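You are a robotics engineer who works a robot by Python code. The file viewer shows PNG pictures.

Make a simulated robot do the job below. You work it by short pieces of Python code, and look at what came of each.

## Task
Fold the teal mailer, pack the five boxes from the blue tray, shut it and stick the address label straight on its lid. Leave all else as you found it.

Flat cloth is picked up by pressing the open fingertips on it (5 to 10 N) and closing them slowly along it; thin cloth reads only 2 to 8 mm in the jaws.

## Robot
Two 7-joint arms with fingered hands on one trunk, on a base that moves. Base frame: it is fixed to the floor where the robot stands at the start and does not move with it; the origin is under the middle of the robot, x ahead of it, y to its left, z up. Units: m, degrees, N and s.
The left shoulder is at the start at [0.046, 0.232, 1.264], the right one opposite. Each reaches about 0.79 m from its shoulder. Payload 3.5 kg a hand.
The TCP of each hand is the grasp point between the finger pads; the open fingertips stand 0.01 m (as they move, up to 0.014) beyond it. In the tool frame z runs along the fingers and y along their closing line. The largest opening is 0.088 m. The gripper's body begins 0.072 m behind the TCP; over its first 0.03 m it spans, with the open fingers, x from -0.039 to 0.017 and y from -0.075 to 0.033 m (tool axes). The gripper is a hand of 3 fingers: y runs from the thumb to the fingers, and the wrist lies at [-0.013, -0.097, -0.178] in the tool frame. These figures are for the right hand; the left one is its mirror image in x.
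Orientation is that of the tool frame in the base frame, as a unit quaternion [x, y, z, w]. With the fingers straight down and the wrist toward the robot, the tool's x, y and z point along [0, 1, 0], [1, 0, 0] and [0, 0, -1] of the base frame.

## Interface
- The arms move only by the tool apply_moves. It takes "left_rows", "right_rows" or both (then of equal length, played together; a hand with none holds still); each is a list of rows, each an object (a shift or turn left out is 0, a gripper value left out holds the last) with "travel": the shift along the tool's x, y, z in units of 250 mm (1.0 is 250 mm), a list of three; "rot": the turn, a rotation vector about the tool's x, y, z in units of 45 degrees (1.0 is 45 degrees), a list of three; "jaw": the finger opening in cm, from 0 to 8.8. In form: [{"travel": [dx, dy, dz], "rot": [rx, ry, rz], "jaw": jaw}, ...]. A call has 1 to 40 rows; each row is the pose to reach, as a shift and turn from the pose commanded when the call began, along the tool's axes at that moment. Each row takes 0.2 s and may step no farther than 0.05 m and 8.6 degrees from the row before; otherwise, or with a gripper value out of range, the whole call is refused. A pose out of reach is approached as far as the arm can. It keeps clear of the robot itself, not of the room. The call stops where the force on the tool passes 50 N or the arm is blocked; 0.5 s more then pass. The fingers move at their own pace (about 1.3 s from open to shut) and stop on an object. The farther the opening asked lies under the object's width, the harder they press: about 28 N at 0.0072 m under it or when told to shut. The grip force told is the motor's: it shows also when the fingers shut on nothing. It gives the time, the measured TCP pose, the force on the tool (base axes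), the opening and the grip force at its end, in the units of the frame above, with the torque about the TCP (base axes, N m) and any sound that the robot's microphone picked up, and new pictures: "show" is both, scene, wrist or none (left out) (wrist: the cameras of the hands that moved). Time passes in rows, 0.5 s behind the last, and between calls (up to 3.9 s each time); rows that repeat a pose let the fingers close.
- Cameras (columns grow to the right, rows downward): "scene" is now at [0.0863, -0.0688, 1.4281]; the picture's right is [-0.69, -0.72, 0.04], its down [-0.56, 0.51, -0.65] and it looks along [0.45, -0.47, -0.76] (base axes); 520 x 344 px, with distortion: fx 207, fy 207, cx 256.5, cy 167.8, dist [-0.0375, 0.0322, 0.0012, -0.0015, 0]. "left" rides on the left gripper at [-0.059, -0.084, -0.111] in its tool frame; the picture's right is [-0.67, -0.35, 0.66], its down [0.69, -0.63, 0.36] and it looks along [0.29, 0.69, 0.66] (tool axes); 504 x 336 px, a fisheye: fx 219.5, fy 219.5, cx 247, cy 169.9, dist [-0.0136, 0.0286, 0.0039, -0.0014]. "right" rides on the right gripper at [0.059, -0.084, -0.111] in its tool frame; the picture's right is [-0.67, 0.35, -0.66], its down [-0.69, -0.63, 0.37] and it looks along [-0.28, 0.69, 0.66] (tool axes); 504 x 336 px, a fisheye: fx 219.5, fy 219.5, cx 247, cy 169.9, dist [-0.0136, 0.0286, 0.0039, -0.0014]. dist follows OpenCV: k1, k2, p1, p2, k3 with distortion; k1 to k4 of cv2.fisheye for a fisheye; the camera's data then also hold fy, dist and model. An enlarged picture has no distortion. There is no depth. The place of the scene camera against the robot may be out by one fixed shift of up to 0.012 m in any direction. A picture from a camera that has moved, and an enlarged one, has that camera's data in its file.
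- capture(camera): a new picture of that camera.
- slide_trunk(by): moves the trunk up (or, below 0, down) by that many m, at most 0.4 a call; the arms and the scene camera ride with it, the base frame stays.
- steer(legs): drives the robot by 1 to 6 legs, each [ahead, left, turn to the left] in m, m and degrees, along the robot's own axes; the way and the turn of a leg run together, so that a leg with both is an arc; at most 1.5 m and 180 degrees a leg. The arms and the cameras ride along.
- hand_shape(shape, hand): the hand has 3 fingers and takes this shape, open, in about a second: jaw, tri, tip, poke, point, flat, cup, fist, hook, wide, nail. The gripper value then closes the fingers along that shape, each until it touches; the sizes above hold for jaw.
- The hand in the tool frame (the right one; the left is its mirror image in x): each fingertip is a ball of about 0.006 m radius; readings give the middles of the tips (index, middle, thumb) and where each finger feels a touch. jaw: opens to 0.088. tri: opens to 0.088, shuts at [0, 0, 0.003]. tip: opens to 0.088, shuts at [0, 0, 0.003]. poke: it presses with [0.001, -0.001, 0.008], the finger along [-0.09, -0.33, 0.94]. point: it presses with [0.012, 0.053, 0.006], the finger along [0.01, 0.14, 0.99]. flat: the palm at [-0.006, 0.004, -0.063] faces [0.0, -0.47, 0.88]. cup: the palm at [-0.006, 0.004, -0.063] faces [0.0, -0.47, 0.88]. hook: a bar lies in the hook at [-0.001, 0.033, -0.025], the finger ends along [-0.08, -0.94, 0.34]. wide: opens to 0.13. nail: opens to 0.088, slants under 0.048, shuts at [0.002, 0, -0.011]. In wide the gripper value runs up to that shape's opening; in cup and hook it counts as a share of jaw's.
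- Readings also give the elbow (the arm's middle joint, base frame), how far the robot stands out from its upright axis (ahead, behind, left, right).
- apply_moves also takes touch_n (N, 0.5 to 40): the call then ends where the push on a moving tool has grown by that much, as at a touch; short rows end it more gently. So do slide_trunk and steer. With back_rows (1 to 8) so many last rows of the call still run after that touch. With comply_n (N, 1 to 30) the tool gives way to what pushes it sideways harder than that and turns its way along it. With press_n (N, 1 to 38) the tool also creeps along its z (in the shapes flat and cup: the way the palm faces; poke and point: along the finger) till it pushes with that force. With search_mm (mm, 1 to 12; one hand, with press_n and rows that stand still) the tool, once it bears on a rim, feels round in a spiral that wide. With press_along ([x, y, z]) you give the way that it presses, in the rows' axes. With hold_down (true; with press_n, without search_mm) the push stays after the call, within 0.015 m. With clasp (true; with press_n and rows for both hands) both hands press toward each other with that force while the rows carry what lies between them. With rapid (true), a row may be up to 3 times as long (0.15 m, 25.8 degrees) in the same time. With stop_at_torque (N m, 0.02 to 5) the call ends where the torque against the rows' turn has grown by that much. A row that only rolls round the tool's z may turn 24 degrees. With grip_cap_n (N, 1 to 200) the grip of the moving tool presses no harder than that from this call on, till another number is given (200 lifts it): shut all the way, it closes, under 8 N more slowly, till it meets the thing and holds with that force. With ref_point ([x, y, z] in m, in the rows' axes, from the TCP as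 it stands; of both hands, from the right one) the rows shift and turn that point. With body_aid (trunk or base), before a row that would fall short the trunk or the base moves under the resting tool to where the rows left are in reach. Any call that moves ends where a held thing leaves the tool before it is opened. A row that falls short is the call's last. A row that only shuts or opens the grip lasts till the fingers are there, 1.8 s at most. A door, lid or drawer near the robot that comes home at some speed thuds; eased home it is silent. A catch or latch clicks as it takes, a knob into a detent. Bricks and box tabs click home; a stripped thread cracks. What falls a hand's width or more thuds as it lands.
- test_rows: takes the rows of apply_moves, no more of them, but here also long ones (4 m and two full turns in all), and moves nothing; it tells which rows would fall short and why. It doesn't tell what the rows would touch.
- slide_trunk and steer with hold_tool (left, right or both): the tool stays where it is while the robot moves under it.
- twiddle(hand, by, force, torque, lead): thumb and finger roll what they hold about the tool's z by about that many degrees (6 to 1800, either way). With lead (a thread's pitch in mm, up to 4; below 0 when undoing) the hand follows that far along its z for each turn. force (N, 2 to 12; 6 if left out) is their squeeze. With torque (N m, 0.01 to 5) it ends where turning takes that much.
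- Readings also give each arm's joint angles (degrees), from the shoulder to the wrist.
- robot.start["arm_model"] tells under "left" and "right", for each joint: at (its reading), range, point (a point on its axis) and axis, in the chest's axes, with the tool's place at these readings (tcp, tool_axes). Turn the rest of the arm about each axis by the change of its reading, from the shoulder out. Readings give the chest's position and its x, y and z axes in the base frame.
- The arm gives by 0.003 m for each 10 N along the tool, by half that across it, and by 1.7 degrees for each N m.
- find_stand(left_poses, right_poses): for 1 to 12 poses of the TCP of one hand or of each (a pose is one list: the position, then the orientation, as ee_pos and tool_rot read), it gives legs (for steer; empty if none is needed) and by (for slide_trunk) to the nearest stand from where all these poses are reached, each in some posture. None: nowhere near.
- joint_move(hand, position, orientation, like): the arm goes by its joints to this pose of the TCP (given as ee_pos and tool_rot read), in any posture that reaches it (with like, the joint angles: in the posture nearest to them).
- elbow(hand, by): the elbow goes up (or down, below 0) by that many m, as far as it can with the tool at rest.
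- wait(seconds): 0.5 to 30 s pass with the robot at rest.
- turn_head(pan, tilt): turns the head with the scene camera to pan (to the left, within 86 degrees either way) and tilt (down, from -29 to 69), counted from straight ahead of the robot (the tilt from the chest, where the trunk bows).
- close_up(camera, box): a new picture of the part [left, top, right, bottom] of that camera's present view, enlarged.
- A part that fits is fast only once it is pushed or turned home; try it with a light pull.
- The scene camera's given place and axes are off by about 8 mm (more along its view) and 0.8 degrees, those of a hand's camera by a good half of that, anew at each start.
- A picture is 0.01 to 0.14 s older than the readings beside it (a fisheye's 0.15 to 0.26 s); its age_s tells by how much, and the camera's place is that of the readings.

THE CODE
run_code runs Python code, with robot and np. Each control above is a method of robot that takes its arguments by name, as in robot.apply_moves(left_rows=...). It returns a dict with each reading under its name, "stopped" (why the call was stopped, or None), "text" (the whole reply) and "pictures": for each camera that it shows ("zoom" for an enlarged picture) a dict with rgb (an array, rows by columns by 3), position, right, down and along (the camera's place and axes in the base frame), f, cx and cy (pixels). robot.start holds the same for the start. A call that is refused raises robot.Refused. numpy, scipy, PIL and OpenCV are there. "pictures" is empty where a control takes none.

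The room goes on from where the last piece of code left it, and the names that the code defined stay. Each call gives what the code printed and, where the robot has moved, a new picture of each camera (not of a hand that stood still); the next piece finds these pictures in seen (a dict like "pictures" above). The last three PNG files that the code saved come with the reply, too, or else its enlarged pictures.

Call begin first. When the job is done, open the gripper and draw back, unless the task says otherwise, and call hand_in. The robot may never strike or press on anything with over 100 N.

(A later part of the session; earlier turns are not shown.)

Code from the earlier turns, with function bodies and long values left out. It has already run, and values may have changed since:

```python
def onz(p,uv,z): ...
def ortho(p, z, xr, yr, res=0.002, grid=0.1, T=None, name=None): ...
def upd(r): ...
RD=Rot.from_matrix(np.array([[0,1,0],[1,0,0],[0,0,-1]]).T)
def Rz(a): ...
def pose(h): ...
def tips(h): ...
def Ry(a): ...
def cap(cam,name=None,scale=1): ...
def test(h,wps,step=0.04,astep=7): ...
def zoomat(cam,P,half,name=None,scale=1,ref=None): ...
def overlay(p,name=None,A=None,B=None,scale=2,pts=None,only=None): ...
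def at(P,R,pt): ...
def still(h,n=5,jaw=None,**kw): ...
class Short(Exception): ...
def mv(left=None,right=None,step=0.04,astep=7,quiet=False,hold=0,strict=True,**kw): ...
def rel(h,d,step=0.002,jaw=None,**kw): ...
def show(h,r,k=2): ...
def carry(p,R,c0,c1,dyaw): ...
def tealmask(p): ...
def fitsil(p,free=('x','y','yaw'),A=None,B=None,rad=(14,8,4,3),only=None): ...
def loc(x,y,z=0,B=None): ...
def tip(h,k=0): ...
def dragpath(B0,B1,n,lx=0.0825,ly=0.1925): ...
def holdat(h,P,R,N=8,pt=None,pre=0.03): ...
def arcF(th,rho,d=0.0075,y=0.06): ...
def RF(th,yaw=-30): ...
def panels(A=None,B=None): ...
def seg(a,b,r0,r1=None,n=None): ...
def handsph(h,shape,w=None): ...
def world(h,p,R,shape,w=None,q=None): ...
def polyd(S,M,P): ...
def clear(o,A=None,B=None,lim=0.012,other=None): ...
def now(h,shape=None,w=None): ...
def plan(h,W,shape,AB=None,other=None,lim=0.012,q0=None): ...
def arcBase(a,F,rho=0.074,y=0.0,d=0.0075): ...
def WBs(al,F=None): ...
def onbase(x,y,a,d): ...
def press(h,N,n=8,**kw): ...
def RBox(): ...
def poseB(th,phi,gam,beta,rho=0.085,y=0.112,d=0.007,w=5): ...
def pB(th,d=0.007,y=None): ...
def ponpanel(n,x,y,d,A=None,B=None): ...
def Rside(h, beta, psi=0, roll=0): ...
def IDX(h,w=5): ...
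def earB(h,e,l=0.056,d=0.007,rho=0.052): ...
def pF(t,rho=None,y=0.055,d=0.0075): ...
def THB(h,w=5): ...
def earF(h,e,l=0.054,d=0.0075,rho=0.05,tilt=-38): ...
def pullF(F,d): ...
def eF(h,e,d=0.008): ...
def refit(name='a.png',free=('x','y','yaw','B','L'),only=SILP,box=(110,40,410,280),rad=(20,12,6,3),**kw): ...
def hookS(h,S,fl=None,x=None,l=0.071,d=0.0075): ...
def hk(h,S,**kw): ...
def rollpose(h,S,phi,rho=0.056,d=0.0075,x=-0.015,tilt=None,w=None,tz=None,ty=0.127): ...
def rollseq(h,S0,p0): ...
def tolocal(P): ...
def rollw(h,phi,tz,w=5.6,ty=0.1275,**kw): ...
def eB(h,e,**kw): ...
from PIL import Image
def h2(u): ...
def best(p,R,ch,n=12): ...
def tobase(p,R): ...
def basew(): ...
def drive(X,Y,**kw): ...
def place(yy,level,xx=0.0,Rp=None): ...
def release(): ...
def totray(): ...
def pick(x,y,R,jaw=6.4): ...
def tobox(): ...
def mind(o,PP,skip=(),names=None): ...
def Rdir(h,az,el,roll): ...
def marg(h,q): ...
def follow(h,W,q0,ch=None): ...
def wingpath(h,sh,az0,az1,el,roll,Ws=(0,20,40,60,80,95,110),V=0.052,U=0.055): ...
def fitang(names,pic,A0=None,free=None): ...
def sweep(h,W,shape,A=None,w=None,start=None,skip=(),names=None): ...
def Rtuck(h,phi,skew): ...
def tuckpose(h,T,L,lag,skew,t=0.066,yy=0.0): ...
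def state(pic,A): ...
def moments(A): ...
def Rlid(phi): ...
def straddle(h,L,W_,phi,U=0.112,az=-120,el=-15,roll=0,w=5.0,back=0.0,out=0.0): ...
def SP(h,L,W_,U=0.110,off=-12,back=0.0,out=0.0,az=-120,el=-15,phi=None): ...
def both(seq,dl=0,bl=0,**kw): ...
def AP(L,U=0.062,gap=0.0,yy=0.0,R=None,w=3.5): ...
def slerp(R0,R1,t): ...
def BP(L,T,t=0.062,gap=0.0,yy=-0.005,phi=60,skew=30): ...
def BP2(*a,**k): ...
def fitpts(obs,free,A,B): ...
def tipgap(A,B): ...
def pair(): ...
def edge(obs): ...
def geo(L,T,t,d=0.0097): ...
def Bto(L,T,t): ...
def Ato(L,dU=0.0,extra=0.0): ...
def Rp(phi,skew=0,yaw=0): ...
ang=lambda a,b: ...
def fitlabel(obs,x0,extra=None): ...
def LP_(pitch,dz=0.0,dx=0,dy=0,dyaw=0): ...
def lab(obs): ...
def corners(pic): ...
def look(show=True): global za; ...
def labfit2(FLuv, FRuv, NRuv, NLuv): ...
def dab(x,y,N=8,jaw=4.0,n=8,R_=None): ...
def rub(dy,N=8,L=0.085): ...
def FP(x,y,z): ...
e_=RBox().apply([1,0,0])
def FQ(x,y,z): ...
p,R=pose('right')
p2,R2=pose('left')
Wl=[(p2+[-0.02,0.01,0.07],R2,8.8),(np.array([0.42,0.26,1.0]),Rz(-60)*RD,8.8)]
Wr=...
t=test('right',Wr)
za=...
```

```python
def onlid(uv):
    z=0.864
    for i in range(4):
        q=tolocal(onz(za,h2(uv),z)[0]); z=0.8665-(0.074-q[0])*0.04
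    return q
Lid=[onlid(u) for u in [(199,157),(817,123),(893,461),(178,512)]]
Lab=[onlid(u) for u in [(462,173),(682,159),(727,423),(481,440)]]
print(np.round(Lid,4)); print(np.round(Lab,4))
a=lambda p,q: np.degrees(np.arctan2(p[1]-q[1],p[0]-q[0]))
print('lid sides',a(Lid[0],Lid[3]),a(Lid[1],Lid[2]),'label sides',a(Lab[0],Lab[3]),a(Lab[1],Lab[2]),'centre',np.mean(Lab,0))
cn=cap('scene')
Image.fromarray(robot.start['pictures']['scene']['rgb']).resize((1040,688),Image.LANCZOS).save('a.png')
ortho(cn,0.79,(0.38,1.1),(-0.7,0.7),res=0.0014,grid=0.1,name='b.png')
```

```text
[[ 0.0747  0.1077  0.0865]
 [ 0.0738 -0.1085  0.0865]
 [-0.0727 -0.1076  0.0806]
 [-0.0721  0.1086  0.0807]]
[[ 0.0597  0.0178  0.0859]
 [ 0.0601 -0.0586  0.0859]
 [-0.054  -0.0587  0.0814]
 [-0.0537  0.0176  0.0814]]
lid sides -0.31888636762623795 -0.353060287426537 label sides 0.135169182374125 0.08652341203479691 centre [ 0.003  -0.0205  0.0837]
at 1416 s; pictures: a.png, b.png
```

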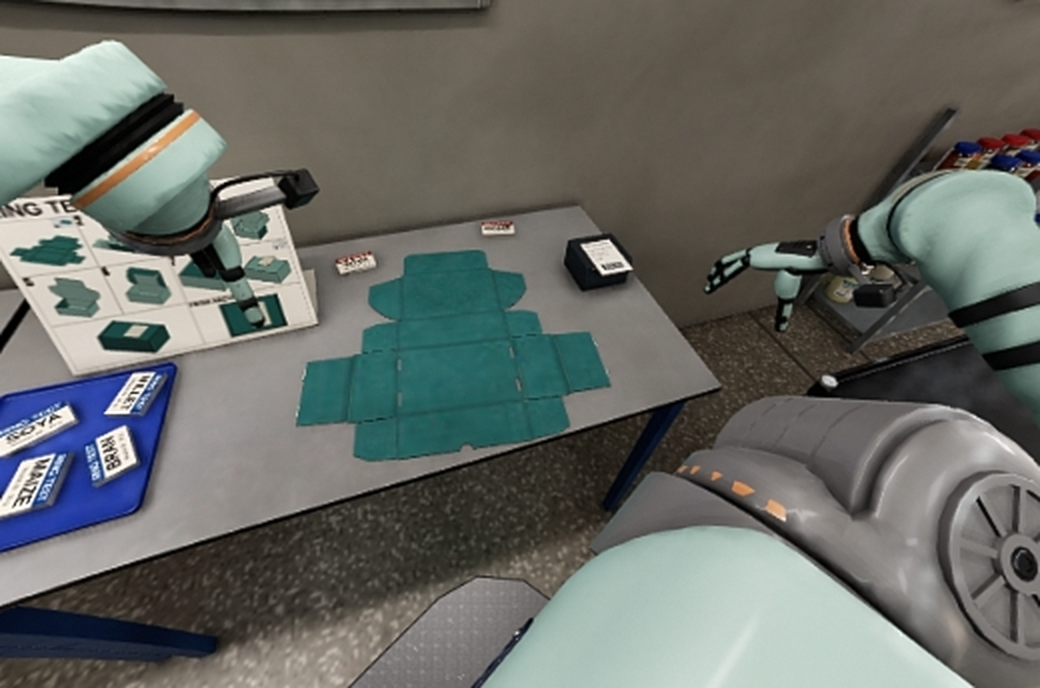

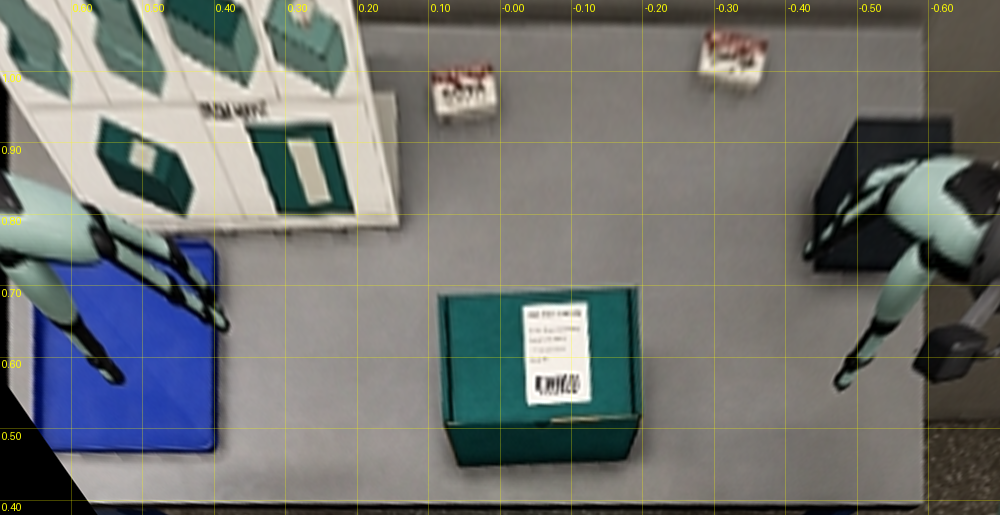

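Request:
hand_in()

```text
Handed in.
```

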